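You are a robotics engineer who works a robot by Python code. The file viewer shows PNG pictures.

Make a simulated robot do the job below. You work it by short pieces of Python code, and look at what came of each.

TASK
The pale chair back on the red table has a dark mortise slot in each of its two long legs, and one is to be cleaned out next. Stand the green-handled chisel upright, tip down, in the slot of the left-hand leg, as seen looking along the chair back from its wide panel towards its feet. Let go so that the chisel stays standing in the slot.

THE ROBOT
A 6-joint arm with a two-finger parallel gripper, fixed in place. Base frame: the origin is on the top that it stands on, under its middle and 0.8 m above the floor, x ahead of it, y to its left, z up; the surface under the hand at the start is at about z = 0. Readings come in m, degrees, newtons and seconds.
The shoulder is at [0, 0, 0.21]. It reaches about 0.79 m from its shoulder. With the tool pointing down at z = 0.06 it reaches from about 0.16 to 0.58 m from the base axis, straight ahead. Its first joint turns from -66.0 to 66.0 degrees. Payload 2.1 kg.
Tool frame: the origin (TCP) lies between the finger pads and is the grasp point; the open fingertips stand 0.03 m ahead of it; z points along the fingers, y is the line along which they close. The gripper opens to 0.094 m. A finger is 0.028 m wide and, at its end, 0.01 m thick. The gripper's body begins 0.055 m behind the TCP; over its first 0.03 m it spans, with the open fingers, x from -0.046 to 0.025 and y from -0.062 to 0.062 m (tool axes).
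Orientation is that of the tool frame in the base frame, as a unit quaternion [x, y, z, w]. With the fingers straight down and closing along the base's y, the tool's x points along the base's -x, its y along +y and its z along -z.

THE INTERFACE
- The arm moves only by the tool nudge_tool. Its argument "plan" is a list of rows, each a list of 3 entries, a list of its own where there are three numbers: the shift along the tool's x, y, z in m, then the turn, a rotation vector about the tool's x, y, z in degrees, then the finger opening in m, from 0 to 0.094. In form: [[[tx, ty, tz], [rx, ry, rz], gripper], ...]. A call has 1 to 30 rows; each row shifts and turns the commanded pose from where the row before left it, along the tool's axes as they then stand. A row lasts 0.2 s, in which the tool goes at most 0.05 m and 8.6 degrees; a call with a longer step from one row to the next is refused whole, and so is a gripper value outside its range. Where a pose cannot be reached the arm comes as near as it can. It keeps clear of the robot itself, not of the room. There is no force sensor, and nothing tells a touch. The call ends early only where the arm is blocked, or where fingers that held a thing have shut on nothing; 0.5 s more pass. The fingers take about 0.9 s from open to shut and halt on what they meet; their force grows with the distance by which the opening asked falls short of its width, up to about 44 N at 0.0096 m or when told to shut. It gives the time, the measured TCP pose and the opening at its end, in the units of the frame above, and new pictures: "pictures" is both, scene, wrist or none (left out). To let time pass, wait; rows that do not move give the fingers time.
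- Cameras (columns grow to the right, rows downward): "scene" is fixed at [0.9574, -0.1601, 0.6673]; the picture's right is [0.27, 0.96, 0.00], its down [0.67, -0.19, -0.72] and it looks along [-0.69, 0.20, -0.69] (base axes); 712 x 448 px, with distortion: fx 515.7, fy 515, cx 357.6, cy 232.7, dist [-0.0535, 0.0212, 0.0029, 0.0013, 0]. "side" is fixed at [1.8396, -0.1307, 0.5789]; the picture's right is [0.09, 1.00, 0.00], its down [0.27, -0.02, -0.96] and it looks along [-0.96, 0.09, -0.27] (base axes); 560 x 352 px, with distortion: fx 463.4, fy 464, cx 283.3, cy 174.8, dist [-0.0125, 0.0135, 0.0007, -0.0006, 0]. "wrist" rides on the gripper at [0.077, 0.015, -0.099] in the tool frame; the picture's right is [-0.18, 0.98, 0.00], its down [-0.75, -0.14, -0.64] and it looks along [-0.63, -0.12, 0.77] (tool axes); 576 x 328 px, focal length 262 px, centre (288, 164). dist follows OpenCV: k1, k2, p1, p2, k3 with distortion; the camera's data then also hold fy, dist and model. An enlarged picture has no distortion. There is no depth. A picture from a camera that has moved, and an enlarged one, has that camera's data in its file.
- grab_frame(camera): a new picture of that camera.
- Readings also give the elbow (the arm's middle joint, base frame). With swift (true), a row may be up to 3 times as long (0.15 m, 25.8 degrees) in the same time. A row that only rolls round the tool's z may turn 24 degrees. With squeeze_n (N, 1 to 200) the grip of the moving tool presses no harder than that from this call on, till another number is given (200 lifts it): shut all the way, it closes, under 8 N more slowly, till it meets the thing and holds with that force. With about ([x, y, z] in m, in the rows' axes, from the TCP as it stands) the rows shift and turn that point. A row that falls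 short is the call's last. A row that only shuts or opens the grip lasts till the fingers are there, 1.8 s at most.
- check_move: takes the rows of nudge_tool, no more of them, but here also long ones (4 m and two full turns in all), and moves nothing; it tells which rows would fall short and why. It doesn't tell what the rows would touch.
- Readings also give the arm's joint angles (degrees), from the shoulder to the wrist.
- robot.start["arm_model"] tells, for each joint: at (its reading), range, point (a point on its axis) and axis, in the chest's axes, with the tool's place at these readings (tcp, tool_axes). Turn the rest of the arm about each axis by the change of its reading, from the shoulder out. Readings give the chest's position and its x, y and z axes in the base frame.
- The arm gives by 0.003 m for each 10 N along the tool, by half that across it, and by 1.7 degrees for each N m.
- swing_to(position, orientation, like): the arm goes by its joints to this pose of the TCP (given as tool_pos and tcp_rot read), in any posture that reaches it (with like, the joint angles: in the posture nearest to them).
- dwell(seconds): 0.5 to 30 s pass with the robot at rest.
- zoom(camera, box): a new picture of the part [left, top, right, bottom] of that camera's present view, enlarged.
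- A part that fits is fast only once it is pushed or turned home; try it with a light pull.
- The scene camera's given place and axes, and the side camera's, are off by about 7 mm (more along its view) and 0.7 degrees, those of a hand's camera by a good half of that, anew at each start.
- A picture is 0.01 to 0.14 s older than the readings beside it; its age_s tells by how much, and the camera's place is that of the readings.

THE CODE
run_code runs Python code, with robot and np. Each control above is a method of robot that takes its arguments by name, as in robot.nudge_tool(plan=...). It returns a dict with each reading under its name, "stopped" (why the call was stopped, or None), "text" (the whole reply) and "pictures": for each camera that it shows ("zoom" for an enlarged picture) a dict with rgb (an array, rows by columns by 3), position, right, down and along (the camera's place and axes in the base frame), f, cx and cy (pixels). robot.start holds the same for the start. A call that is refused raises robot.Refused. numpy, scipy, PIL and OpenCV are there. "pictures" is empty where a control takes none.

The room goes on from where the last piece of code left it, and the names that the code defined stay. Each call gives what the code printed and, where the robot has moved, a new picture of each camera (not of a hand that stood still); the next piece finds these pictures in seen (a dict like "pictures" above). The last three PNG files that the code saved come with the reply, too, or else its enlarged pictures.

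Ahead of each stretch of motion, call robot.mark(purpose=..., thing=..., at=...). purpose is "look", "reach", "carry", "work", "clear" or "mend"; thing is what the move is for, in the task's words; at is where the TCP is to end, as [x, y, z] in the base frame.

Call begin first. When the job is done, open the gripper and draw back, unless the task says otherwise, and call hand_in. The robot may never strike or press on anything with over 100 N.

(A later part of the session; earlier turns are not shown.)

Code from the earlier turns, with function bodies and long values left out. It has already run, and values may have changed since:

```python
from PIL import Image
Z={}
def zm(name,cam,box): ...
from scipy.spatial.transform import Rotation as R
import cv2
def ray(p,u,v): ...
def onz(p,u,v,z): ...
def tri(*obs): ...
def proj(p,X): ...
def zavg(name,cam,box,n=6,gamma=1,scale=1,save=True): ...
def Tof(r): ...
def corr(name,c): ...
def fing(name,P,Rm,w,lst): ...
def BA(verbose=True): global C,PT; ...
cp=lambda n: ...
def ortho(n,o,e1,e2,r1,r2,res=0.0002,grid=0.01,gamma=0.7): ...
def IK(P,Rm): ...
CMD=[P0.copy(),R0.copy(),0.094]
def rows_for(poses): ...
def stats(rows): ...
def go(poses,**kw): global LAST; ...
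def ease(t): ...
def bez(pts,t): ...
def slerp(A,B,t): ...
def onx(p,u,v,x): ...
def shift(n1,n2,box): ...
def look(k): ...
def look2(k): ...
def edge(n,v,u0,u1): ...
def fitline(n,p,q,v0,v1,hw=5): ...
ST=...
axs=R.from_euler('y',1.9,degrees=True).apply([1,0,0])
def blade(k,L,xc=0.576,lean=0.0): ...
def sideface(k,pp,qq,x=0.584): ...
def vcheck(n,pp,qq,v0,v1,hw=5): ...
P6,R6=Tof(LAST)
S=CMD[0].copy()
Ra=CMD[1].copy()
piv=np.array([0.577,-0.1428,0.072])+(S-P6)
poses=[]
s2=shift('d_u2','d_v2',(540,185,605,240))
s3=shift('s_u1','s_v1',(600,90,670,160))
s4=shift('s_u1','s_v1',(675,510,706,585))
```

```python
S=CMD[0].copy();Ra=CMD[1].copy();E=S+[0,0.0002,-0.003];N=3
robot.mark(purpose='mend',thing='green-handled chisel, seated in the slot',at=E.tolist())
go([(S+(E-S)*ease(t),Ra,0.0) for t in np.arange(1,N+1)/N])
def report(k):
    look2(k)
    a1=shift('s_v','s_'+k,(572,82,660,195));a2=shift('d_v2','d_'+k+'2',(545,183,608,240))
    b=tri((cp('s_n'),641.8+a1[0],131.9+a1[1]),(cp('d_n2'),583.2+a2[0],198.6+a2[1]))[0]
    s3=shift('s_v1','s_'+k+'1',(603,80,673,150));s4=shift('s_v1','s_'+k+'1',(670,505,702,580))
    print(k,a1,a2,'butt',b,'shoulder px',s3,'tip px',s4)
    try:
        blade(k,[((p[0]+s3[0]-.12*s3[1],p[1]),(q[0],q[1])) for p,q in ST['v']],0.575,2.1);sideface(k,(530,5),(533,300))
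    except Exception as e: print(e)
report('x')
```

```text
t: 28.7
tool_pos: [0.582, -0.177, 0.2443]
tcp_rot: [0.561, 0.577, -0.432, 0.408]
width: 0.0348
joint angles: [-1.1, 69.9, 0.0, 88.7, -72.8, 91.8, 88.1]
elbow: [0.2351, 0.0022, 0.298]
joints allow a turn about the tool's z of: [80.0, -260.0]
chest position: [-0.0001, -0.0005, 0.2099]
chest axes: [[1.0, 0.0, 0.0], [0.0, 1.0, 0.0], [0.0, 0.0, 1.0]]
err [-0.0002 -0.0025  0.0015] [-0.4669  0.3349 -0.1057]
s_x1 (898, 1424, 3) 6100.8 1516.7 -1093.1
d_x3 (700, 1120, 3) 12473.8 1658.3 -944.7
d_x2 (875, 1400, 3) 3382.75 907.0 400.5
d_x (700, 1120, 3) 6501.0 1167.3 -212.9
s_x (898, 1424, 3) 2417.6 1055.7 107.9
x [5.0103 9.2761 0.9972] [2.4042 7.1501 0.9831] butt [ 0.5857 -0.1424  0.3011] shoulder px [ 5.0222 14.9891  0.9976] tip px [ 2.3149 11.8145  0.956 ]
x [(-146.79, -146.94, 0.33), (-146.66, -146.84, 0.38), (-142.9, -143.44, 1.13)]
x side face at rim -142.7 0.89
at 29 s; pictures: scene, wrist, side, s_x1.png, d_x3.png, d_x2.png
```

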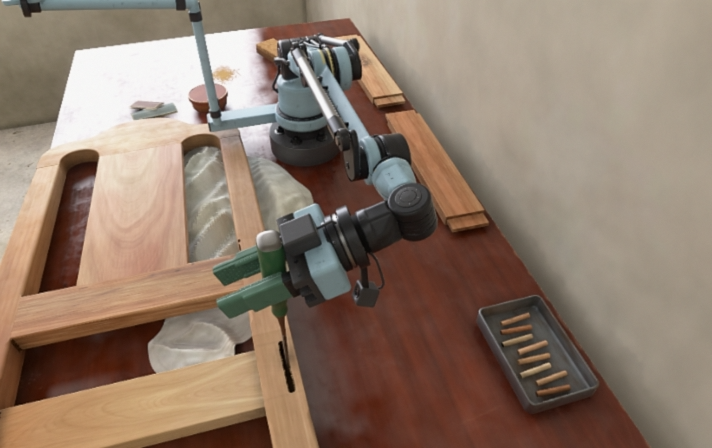

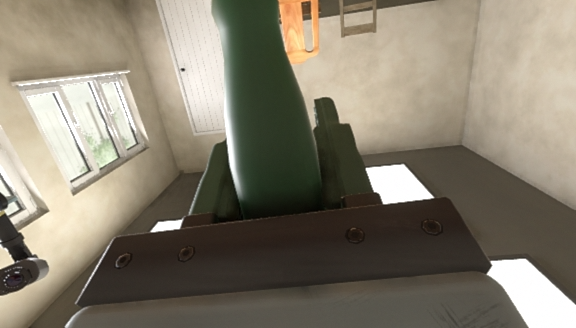

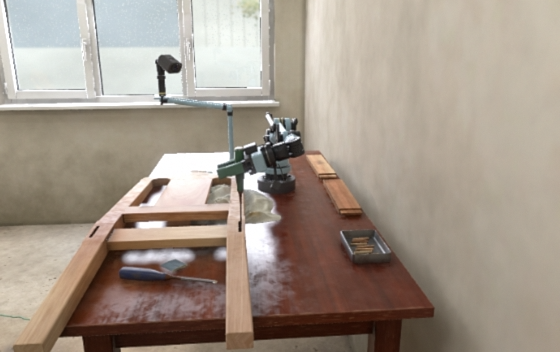

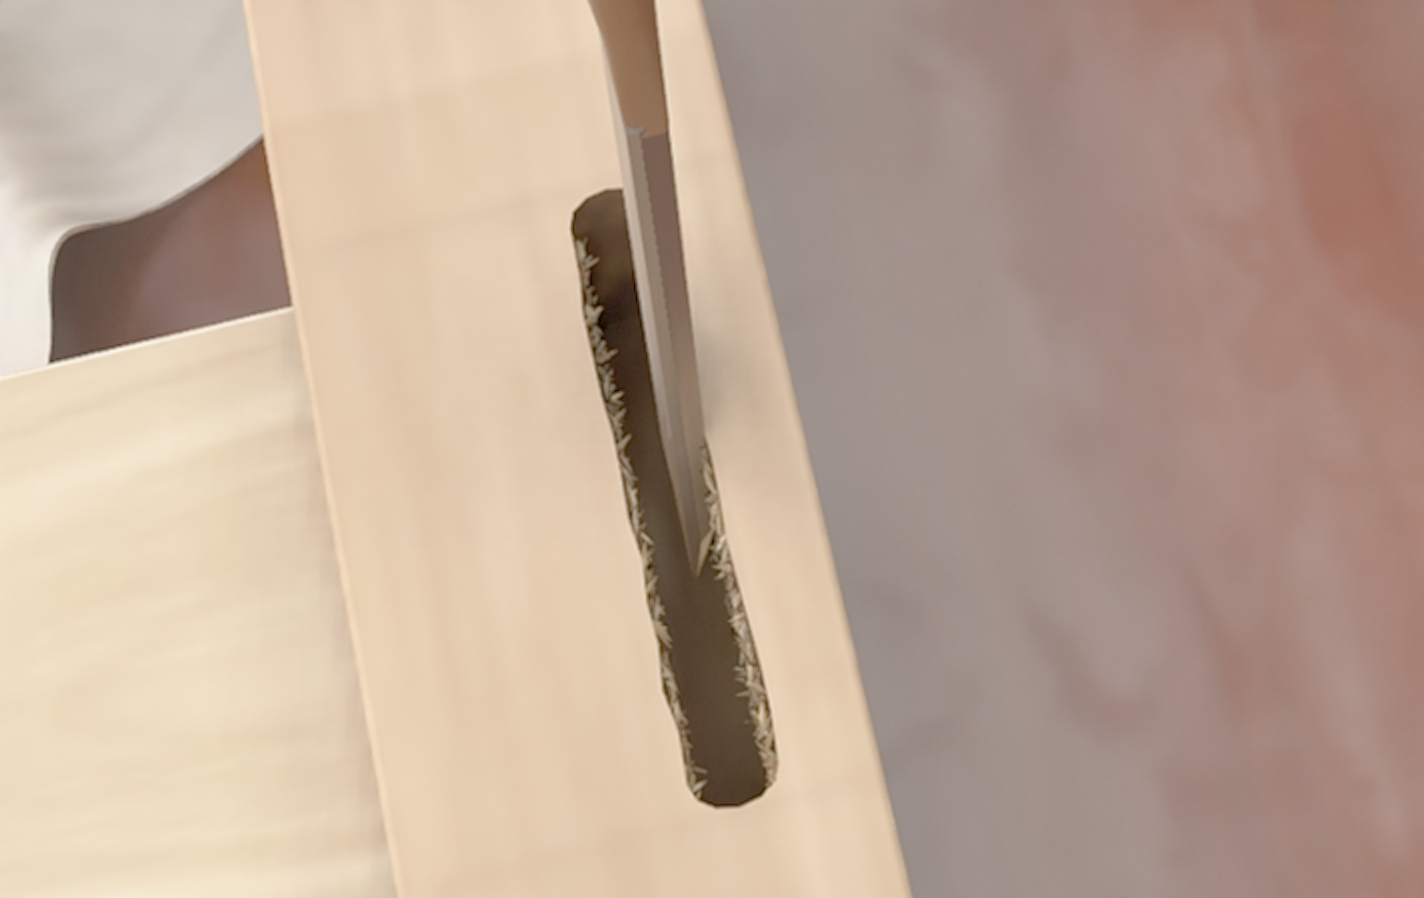

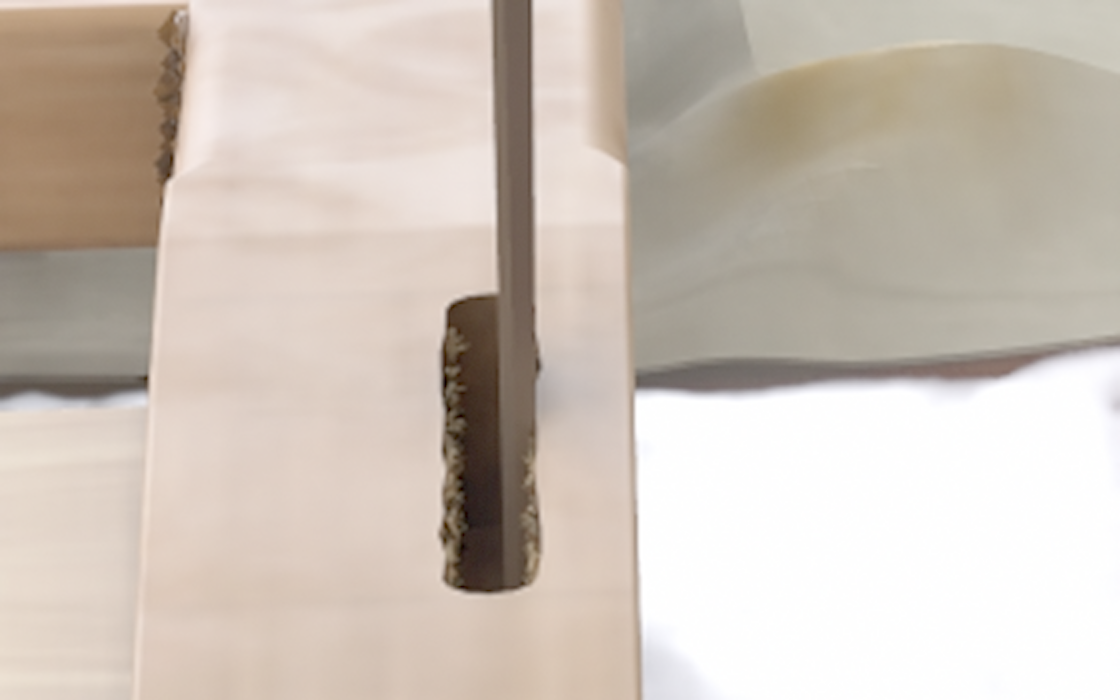

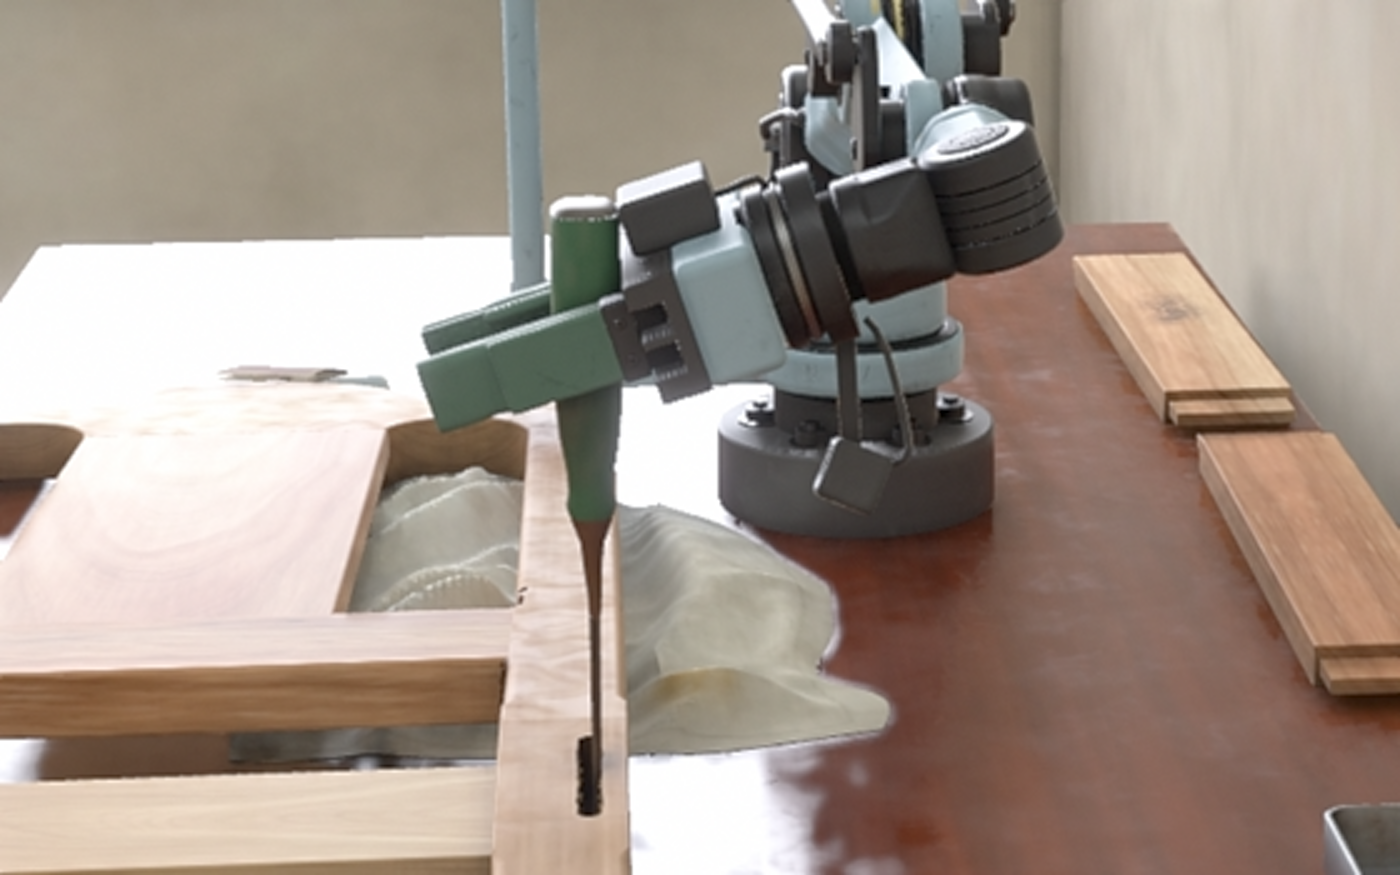

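```python
S=CMD[0].copy();Ra=CMD[1].copy()
robot.mark(purpose='clear',thing='green-handled chisel',at=(S+[0,0.05,0.01]).tolist())
go([(S,Ra,w) for w in (0.030,0.034,0.038)]+[(S+[0,0.001,0],Ra,0.042),(S+[0,0.004,0.0005],Ra,0.046),(S+[0,0.008,0.0015],Ra,0.050)])
report('y')
```

```text
t: 30.4
tool_pos: [0.5818, -0.1673, 0.2441]
tcp_rot: [0.563, 0.576, -0.428, 0.409]
width: 0.0502
joint angles: [-1.8, 69.6, 0.0, 88.5, -72.6, 92.3, 88.8]
elbow: [0.232, 0.0088, 0.298]
joints allow a turn about the tool's z of: [80.0, -260.0]
chest position: [-0.0001, -0.0005, 0.2099]
chest axes: [[1.0, 0.0, 0.0], [0.0, 1.0, 0.0], [0.0, 0.0, 1.0]]
err [-0.0004 -0.0008 -0.0002] [-0.2223 -0.1341 -0.0669]
s_y1 (898, 1424, 3) 6100.8 1516.7 -1093.1
d_y3 (700, 1120, 3) 12473.8 1658.3 -944.7
d_y2 (875, 1400, 3) 3382.75 907.0 400.5
d_y (700, 1120, 3) 6501.0 1167.3 -212.9
s_y (898, 1424, 3) 2417.6 1055.7 107.9
y [17.9736 21.9905  0.9759] [7.9565 9.7736 0.9806] butt [ 0.5902 -0.1403  0.301 ] shoulder px [15.8326 36.6045  0.9907] tip px [ 3.6852 20.6252  0.9523]
y [(-146.33, -146.68, 0.74), (-146.46, -146.89, 0.91), (-142.64, -143.44, 1.7)]
y side face at rim -142.82 1.86
at 30 s; pictures: scene, wrist, side, s_y1.png, d_y3.png, d_y2.png
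```

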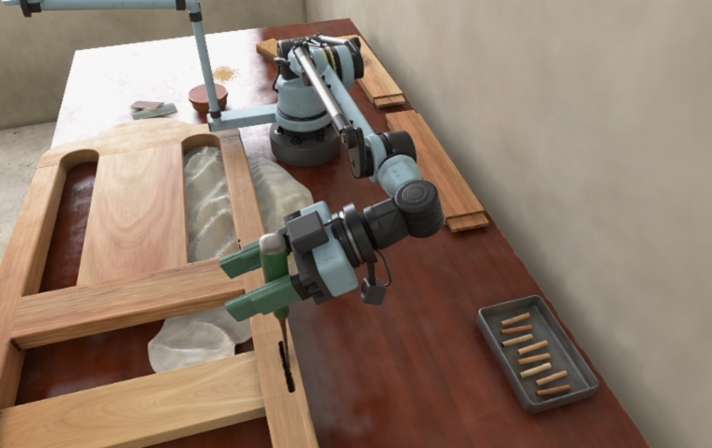

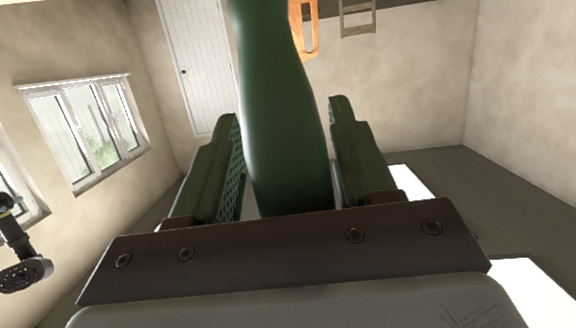

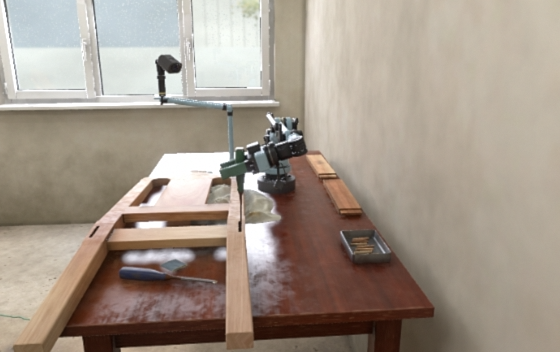

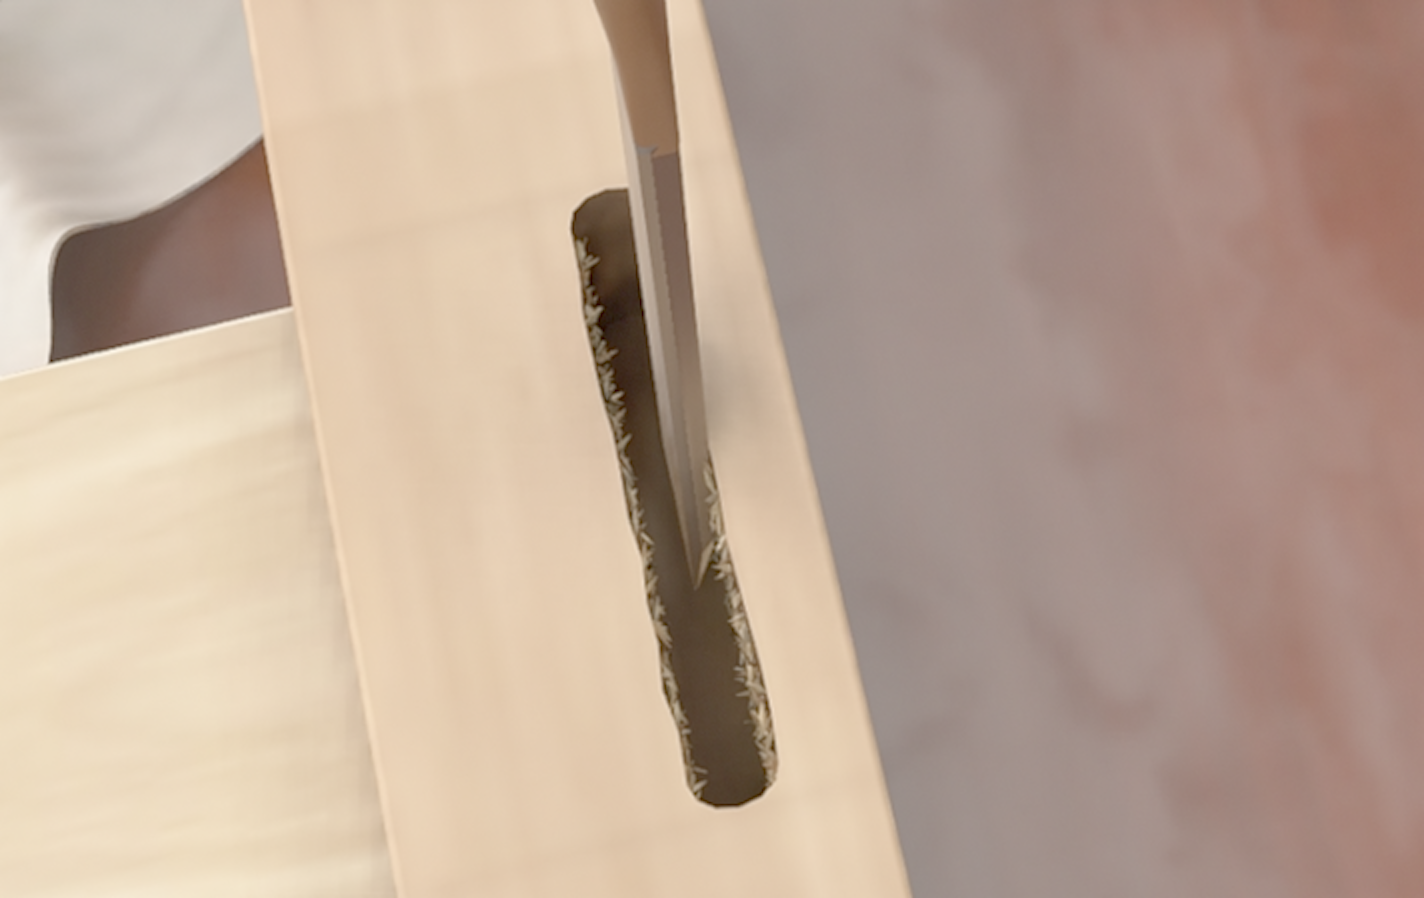

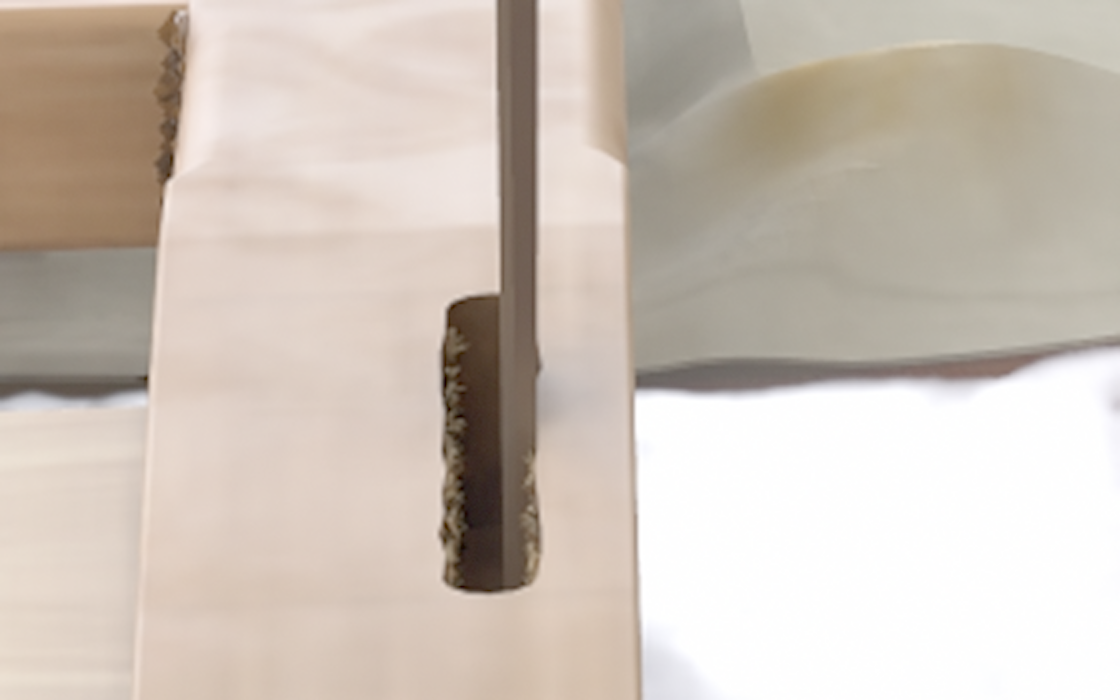

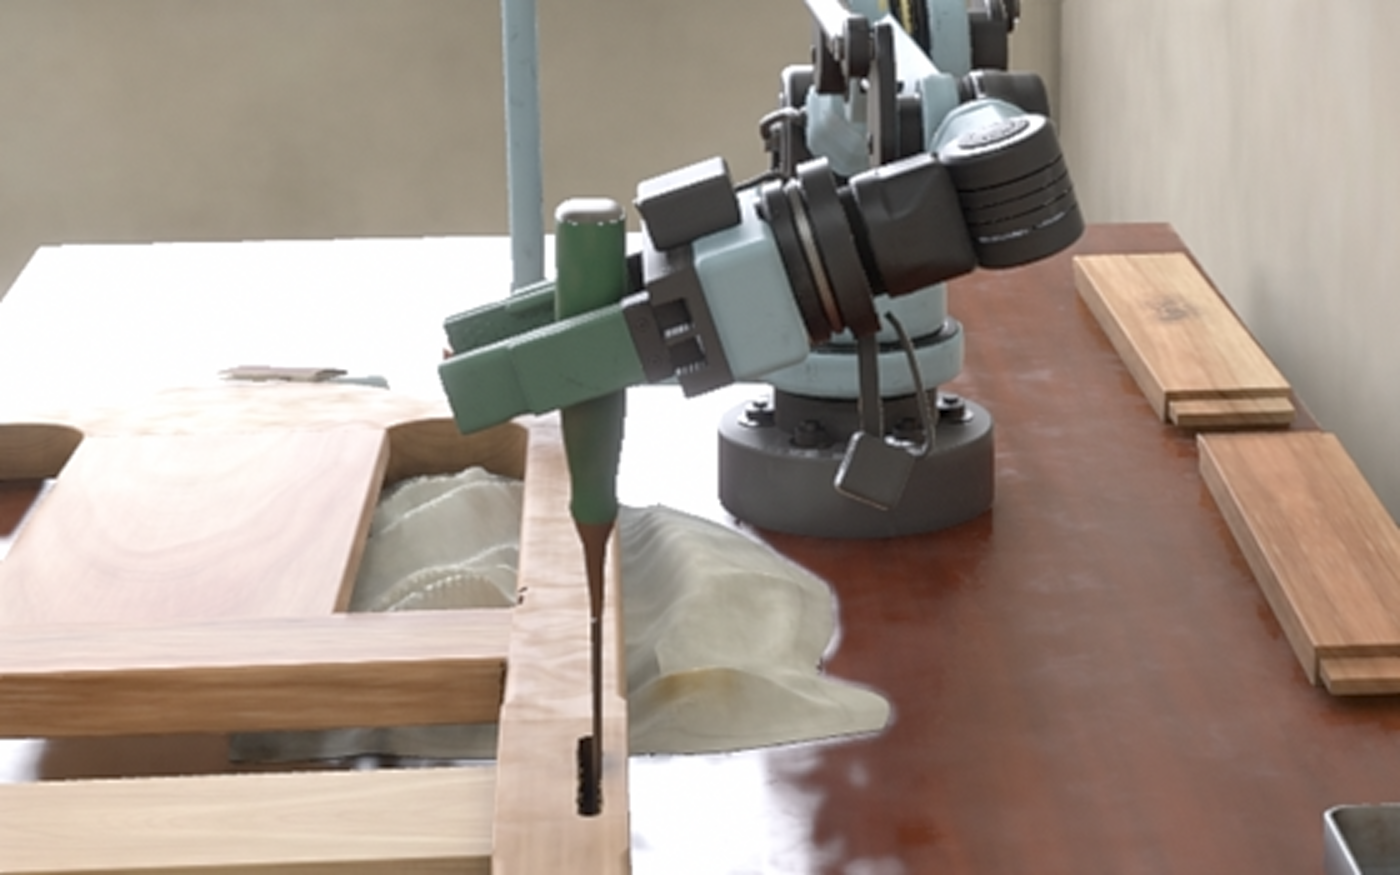

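```python
def track():
    zavg2=lambda *a,**k: zavg(*a,save=False,**k)
    import io,contextlib
    with contextlib.redirect_stdout(io.StringIO()):
        zavg2('s_t1','scene',[250,325,330,400],n=2,scale=2);zavg2('s_t','scene',[215,210,355,400],n=2,scale=2);zavg2('d_t2','side',[190,120,320,240],n=2,scale=2.5)
    a1=shift('s_y','s_t',(592,104,680,215));a2=shift('d_y2','d_t2',(552,192,622,250))
    b=tri((cp('s_n'),659.8+a1[0],153.9+a1[1]),(cp('d_n2'),591.2+a2[0],208.4+a2[1]))[0]
    print('butt',b,a1,'shoulder',shift('s_y1','s_t1',(618,115,690,185)),'tip',shift('s_y1','s_t1',(674,525,706,600)))
track()
for d_ in (0.5,0.5,1,2):
    r=robot.dwell(seconds=d_);print(r['t']);track()
zavg('w_t','wrist',[150,0,450,220],n=2,scale=2,gamma=.6)
```

```text
butt [ 0.5902 -0.1403  0.301 ] [0.024  0.0089 0.9999] shoulder [ 0.0001 -0.0127  0.9999] tip [0.0007 0.022  0.9984]
30.9
butt [ 0.5902 -0.1403  0.301 ] [0.017  0.0155 0.9998] shoulder [ 0.0013 -0.0123  0.9999] tip [-0.0023  0.012   0.9983]
31.4
butt [ 0.5902 -0.1403  0.301 ] [0.022  0.0119 0.9999] shoulder [-0.0003 -0.0064  0.9999] tip [-0.0132  0.0189  0.9983]
32.4
butt [ 0.5902 -0.1403  0.301 ] [0.0131 0.0128 0.9998] shoulder [ 0.0026 -0.0318  0.9999] tip [-0.0038  0.009   0.9983]
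34.4
butt [ 0.5902 -0.1403  0.301 ] [0.0118 0.0098 0.9998] shoulder [ 0.0015 -0.0151  0.9999] tip [0.0018 0.015  0.9983]
w_t (656, 1152, 3) 779.8 540.7 489.5
at 34 s; pictures: scene, wrist, side, w_t.png
```

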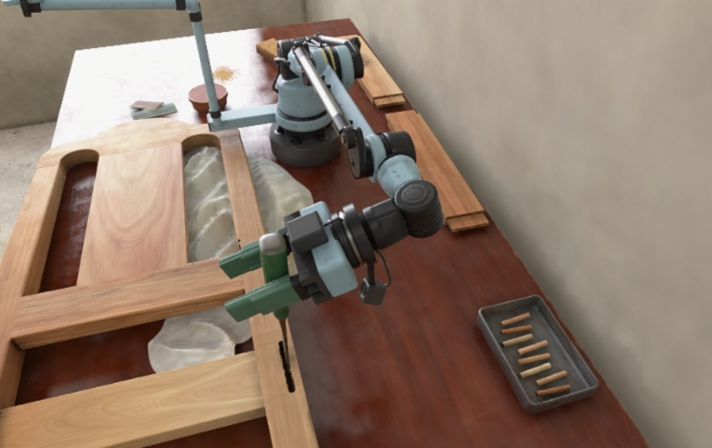

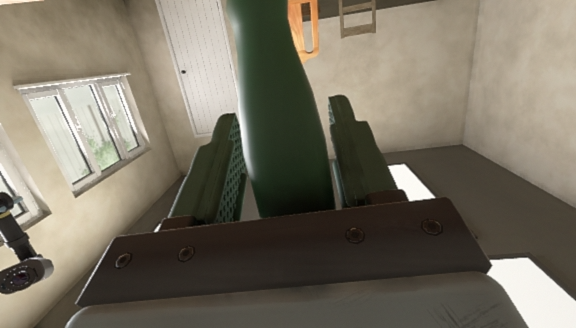

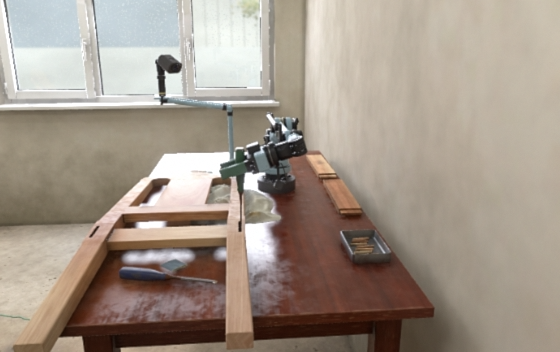

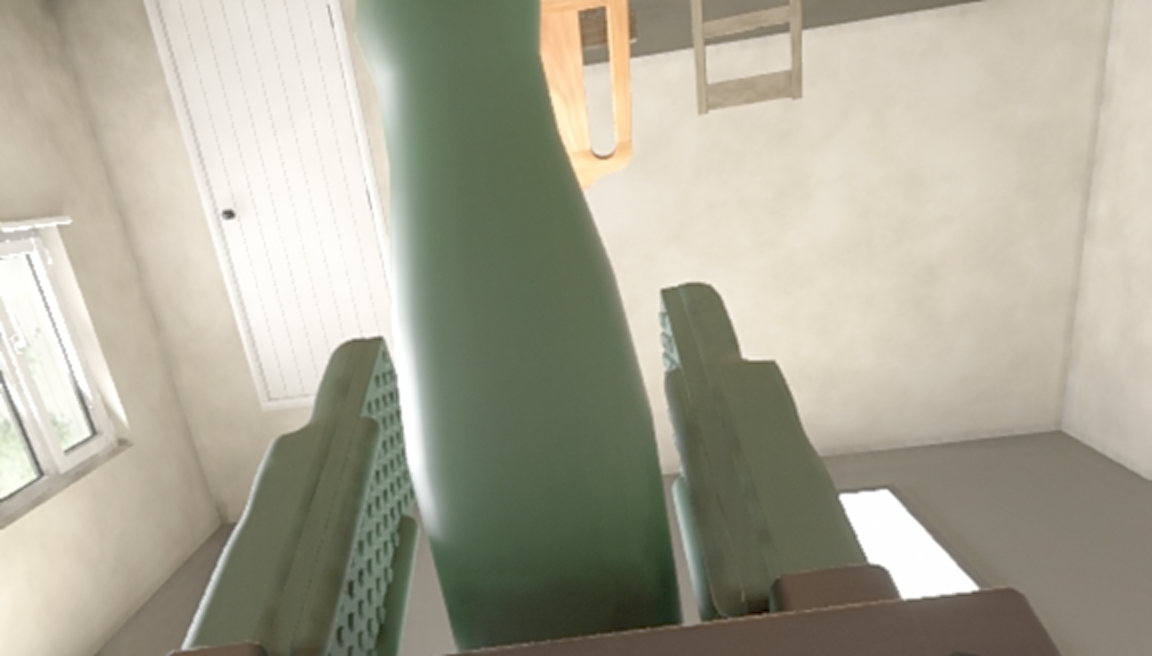

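```python
S=CMD[0].copy();Ra=CMD[1].copy()
robot.mark(purpose='clear',thing='green-handled chisel',at=(S+[-0.04,0.15,0.035]).tolist())
go([(S+[0,0.003,0.0005],Ra,0.060),(S+[0,0.010,0.002],Ra,0.070),(S+[0,0.020,0.004],Ra,0.078)])
track()
```

```text
t: 35.5
tool_pos: [0.5823, -0.1483, 0.2483]
tcp_rot: [0.563, 0.576, -0.428, 0.409]
width: 0.0786
joint angles: [-3.8, 70.4, 0.0, 87.0, -72.5, 94.1, 89.4]
elbow: [0.2355, 0.0175, 0.2938]
joints allow a turn about the tool's z of: [80.0, -260.0]
chest position: [-0.0001, -0.0005, 0.2099]
chest axes: [[1.0, 0.0, 0.0], [0.0, 1.0, 0.0], [0.0, 0.0, 1.0]]
err [ 0.0001 -0.0018 -0.    ] [-0.2223 -0.1341 -0.0669]
butt [ 0.5904 -0.1403  0.3011] [0.2843 0.34   0.9647] shoulder [-0.0047  0.0078  0.9999] tip [-0.0126 -0.0059  0.9982]
at 35 s; pictures: scene, wrist, side, 296_zoom.png, 297_zoom.png, 298_zoom.png
```

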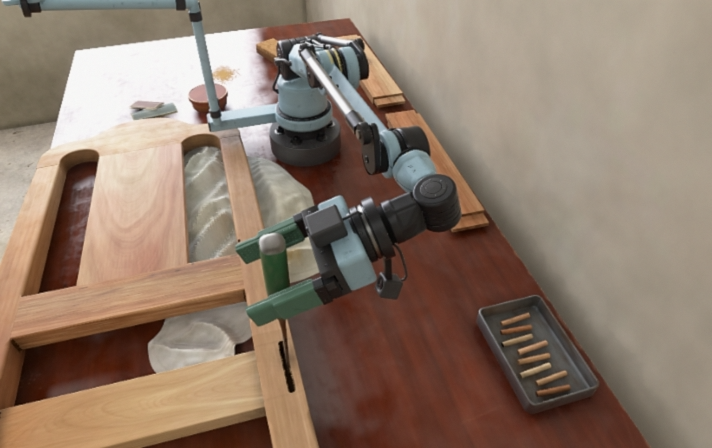

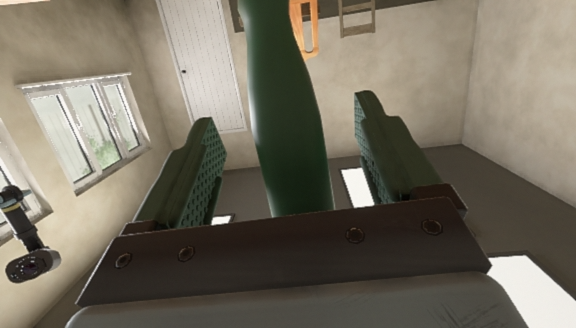

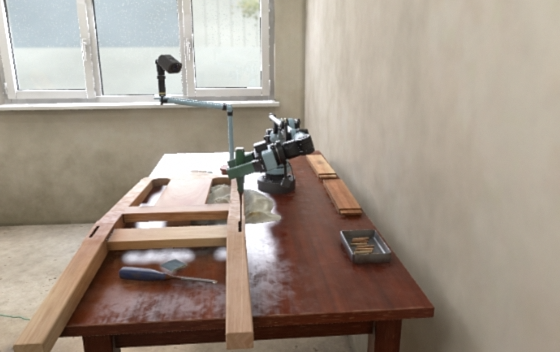

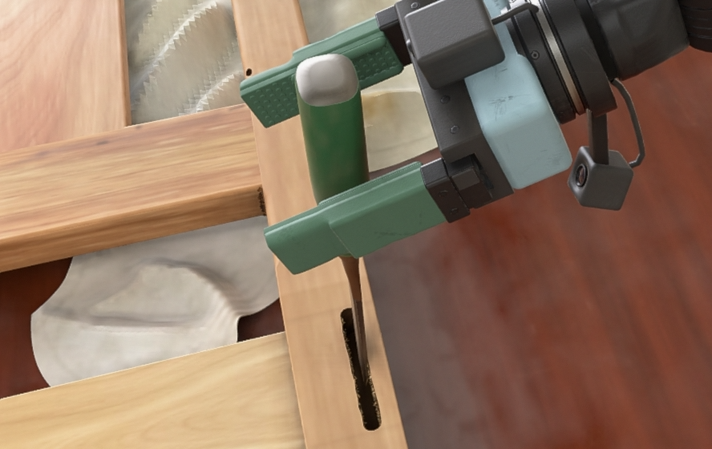

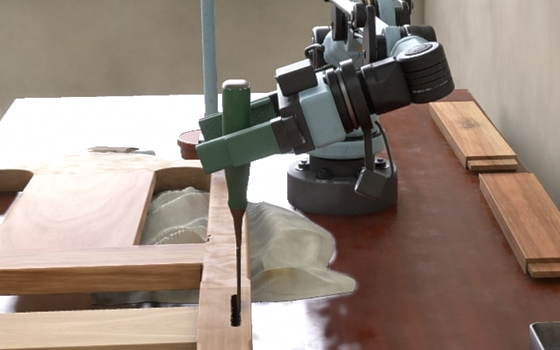

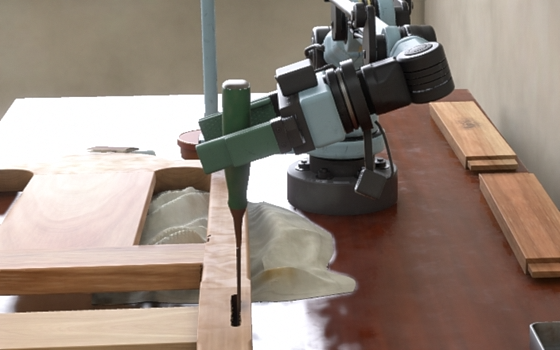

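```python
S=CMD[0].copy();Ra=CMD[1].copy();E=S+[-0.05,0.125,0.015];N=10
poses=[(bez([S,S+[-0.005,0.06,0],E],ease(t)),Ra,min(0.094,0.084+0.04*t)) for t in np.arange(1,N+1)/N]
print([round(float(IK(p[0],p[1])[2])) for p in poses])
ck=robot.check_move(plan=rows_for(poses))['text'];print(ck);assert 'every row' in ck
robot.mark(purpose='clear',thing='green-handled chisel',at=E.tolist())
go(poses)
robot.dwell(seconds=3);track()
zavg('s_e1','scene',[250,325,330,400],n=2,scale=1.5,gamma=.5)
zavg('d_e2','side',[190,120,320,240],n=2,scale=2)
A=robot.start['pictures']['scene']['rgb'];B=robot.grab_frame(camera='scene')['pictures']['scene']['rgb']
Image.fromarray(np.clip(np.abs(A.astype(int)-B)*3,0,255).astype(np.uint8)).save('diff.png')
```

```text
[156, 155, 154, 151, 147, 144, 140, 137, 135, 134]
every row is in reach
t: 37.9
tool_pos: [0.5319, -0.0225, 0.2627]
tcp_rot: [0.563, 0.576, -0.428, 0.409]
width: 0.0939
joint angles: [-17.2, 57.1, 0.0, 95.8, -71.8, 106.9, 93.5]
elbow: [0.1984, 0.0605, 0.3453]
joints allow a turn about the tool's z of: [70.0, -260.0]
chest position: [-0.0001, -0.0005, 0.2099]
chest axes: [[1.0, 0.0, 0.0], [0.0, 1.0, 0.0], [0.0, 0.0, 1.0]]
err [-0.0003 -0.001  -0.0006] [-0.2223 -0.1341 -0.0669]
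butt [ 0.5902 -0.1403  0.301 ] [ 0.6332 -0.2305  0.9747] shoulder [-0.0386  0.1573  0.9997] tip [-0.0048 -0.0185  0.9983]
s_e1 (674, 1068, 3) 4575.6 1137.4 -819.9499999999999
d_e2 (700, 1120, 3) 2706.2 725.5 320.3
at 41 s; pictures: scene, wrist, side, s_e1.png, d_e2.png, diff.png
```

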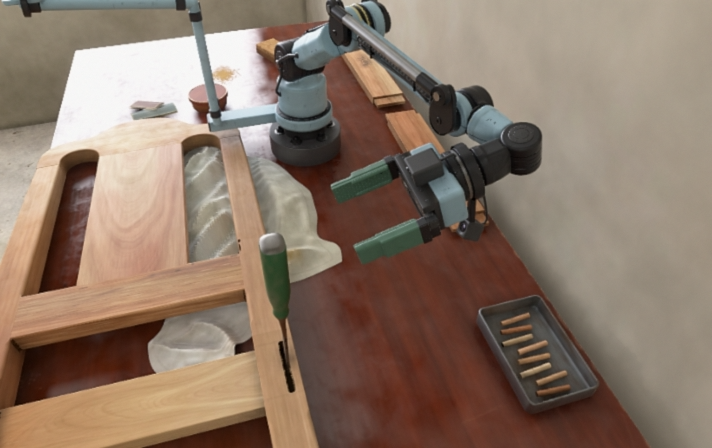

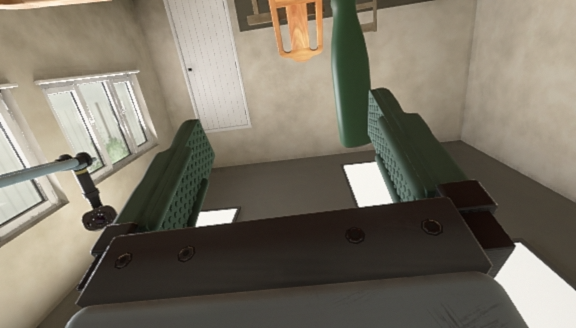

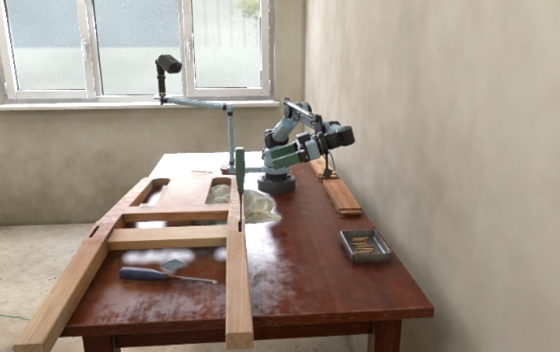

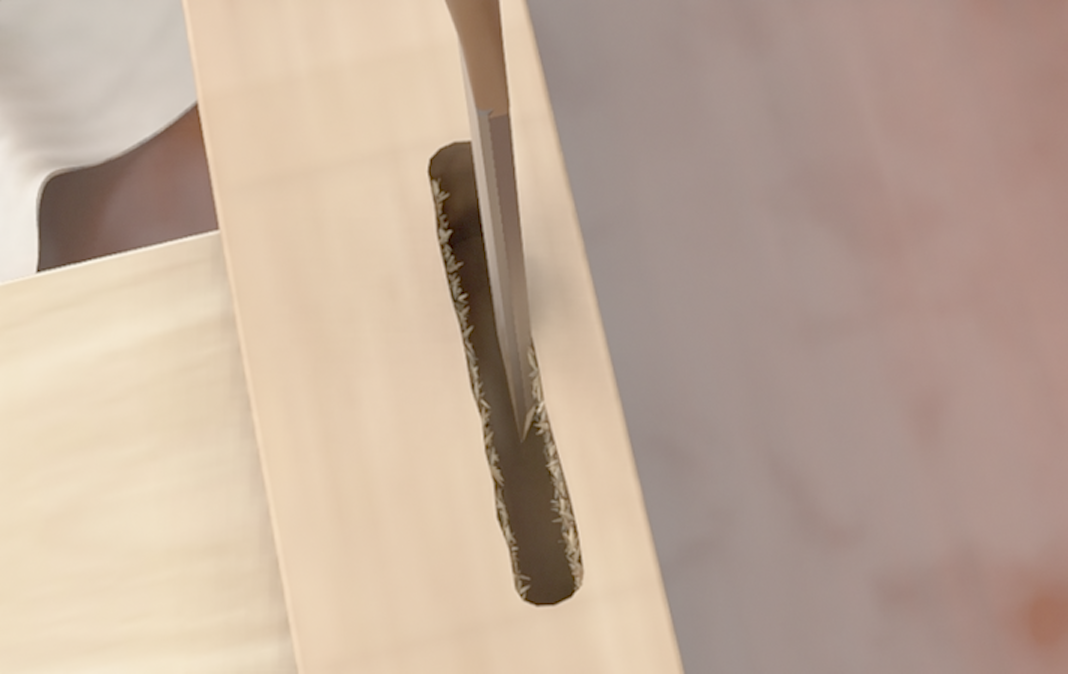

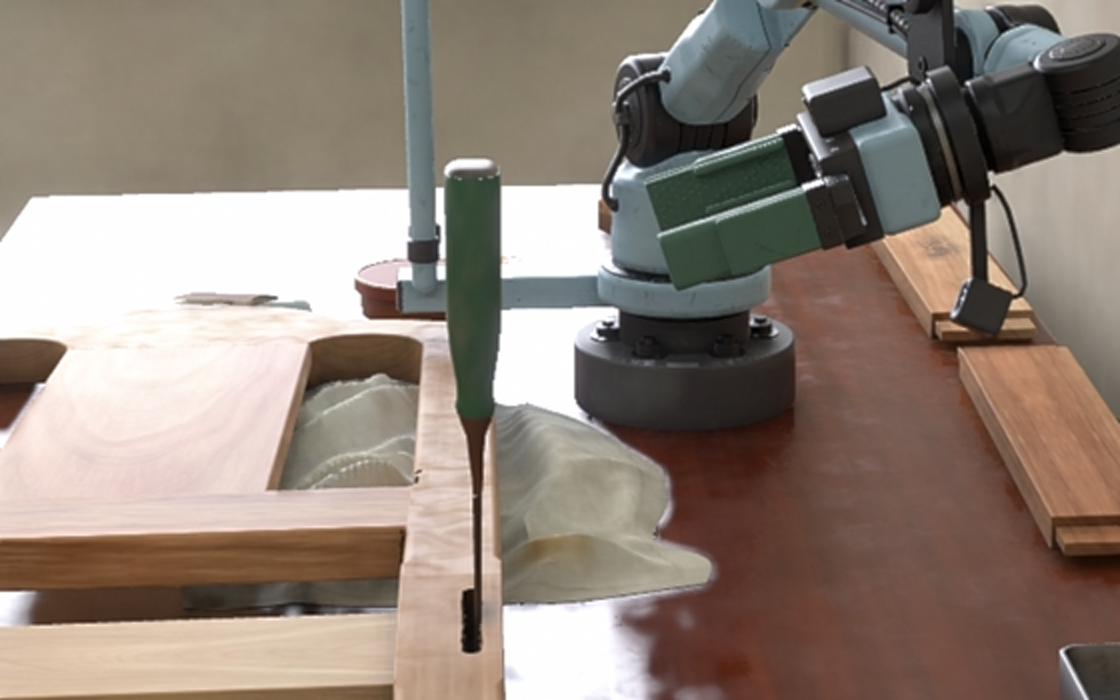

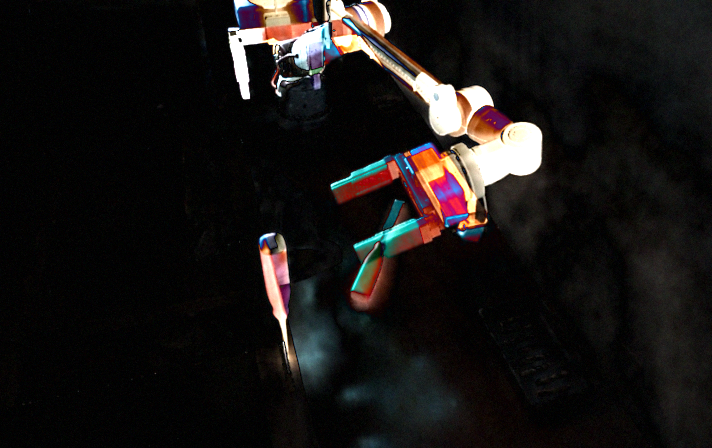

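Request:
hand_in()

```text
Handed in.
```

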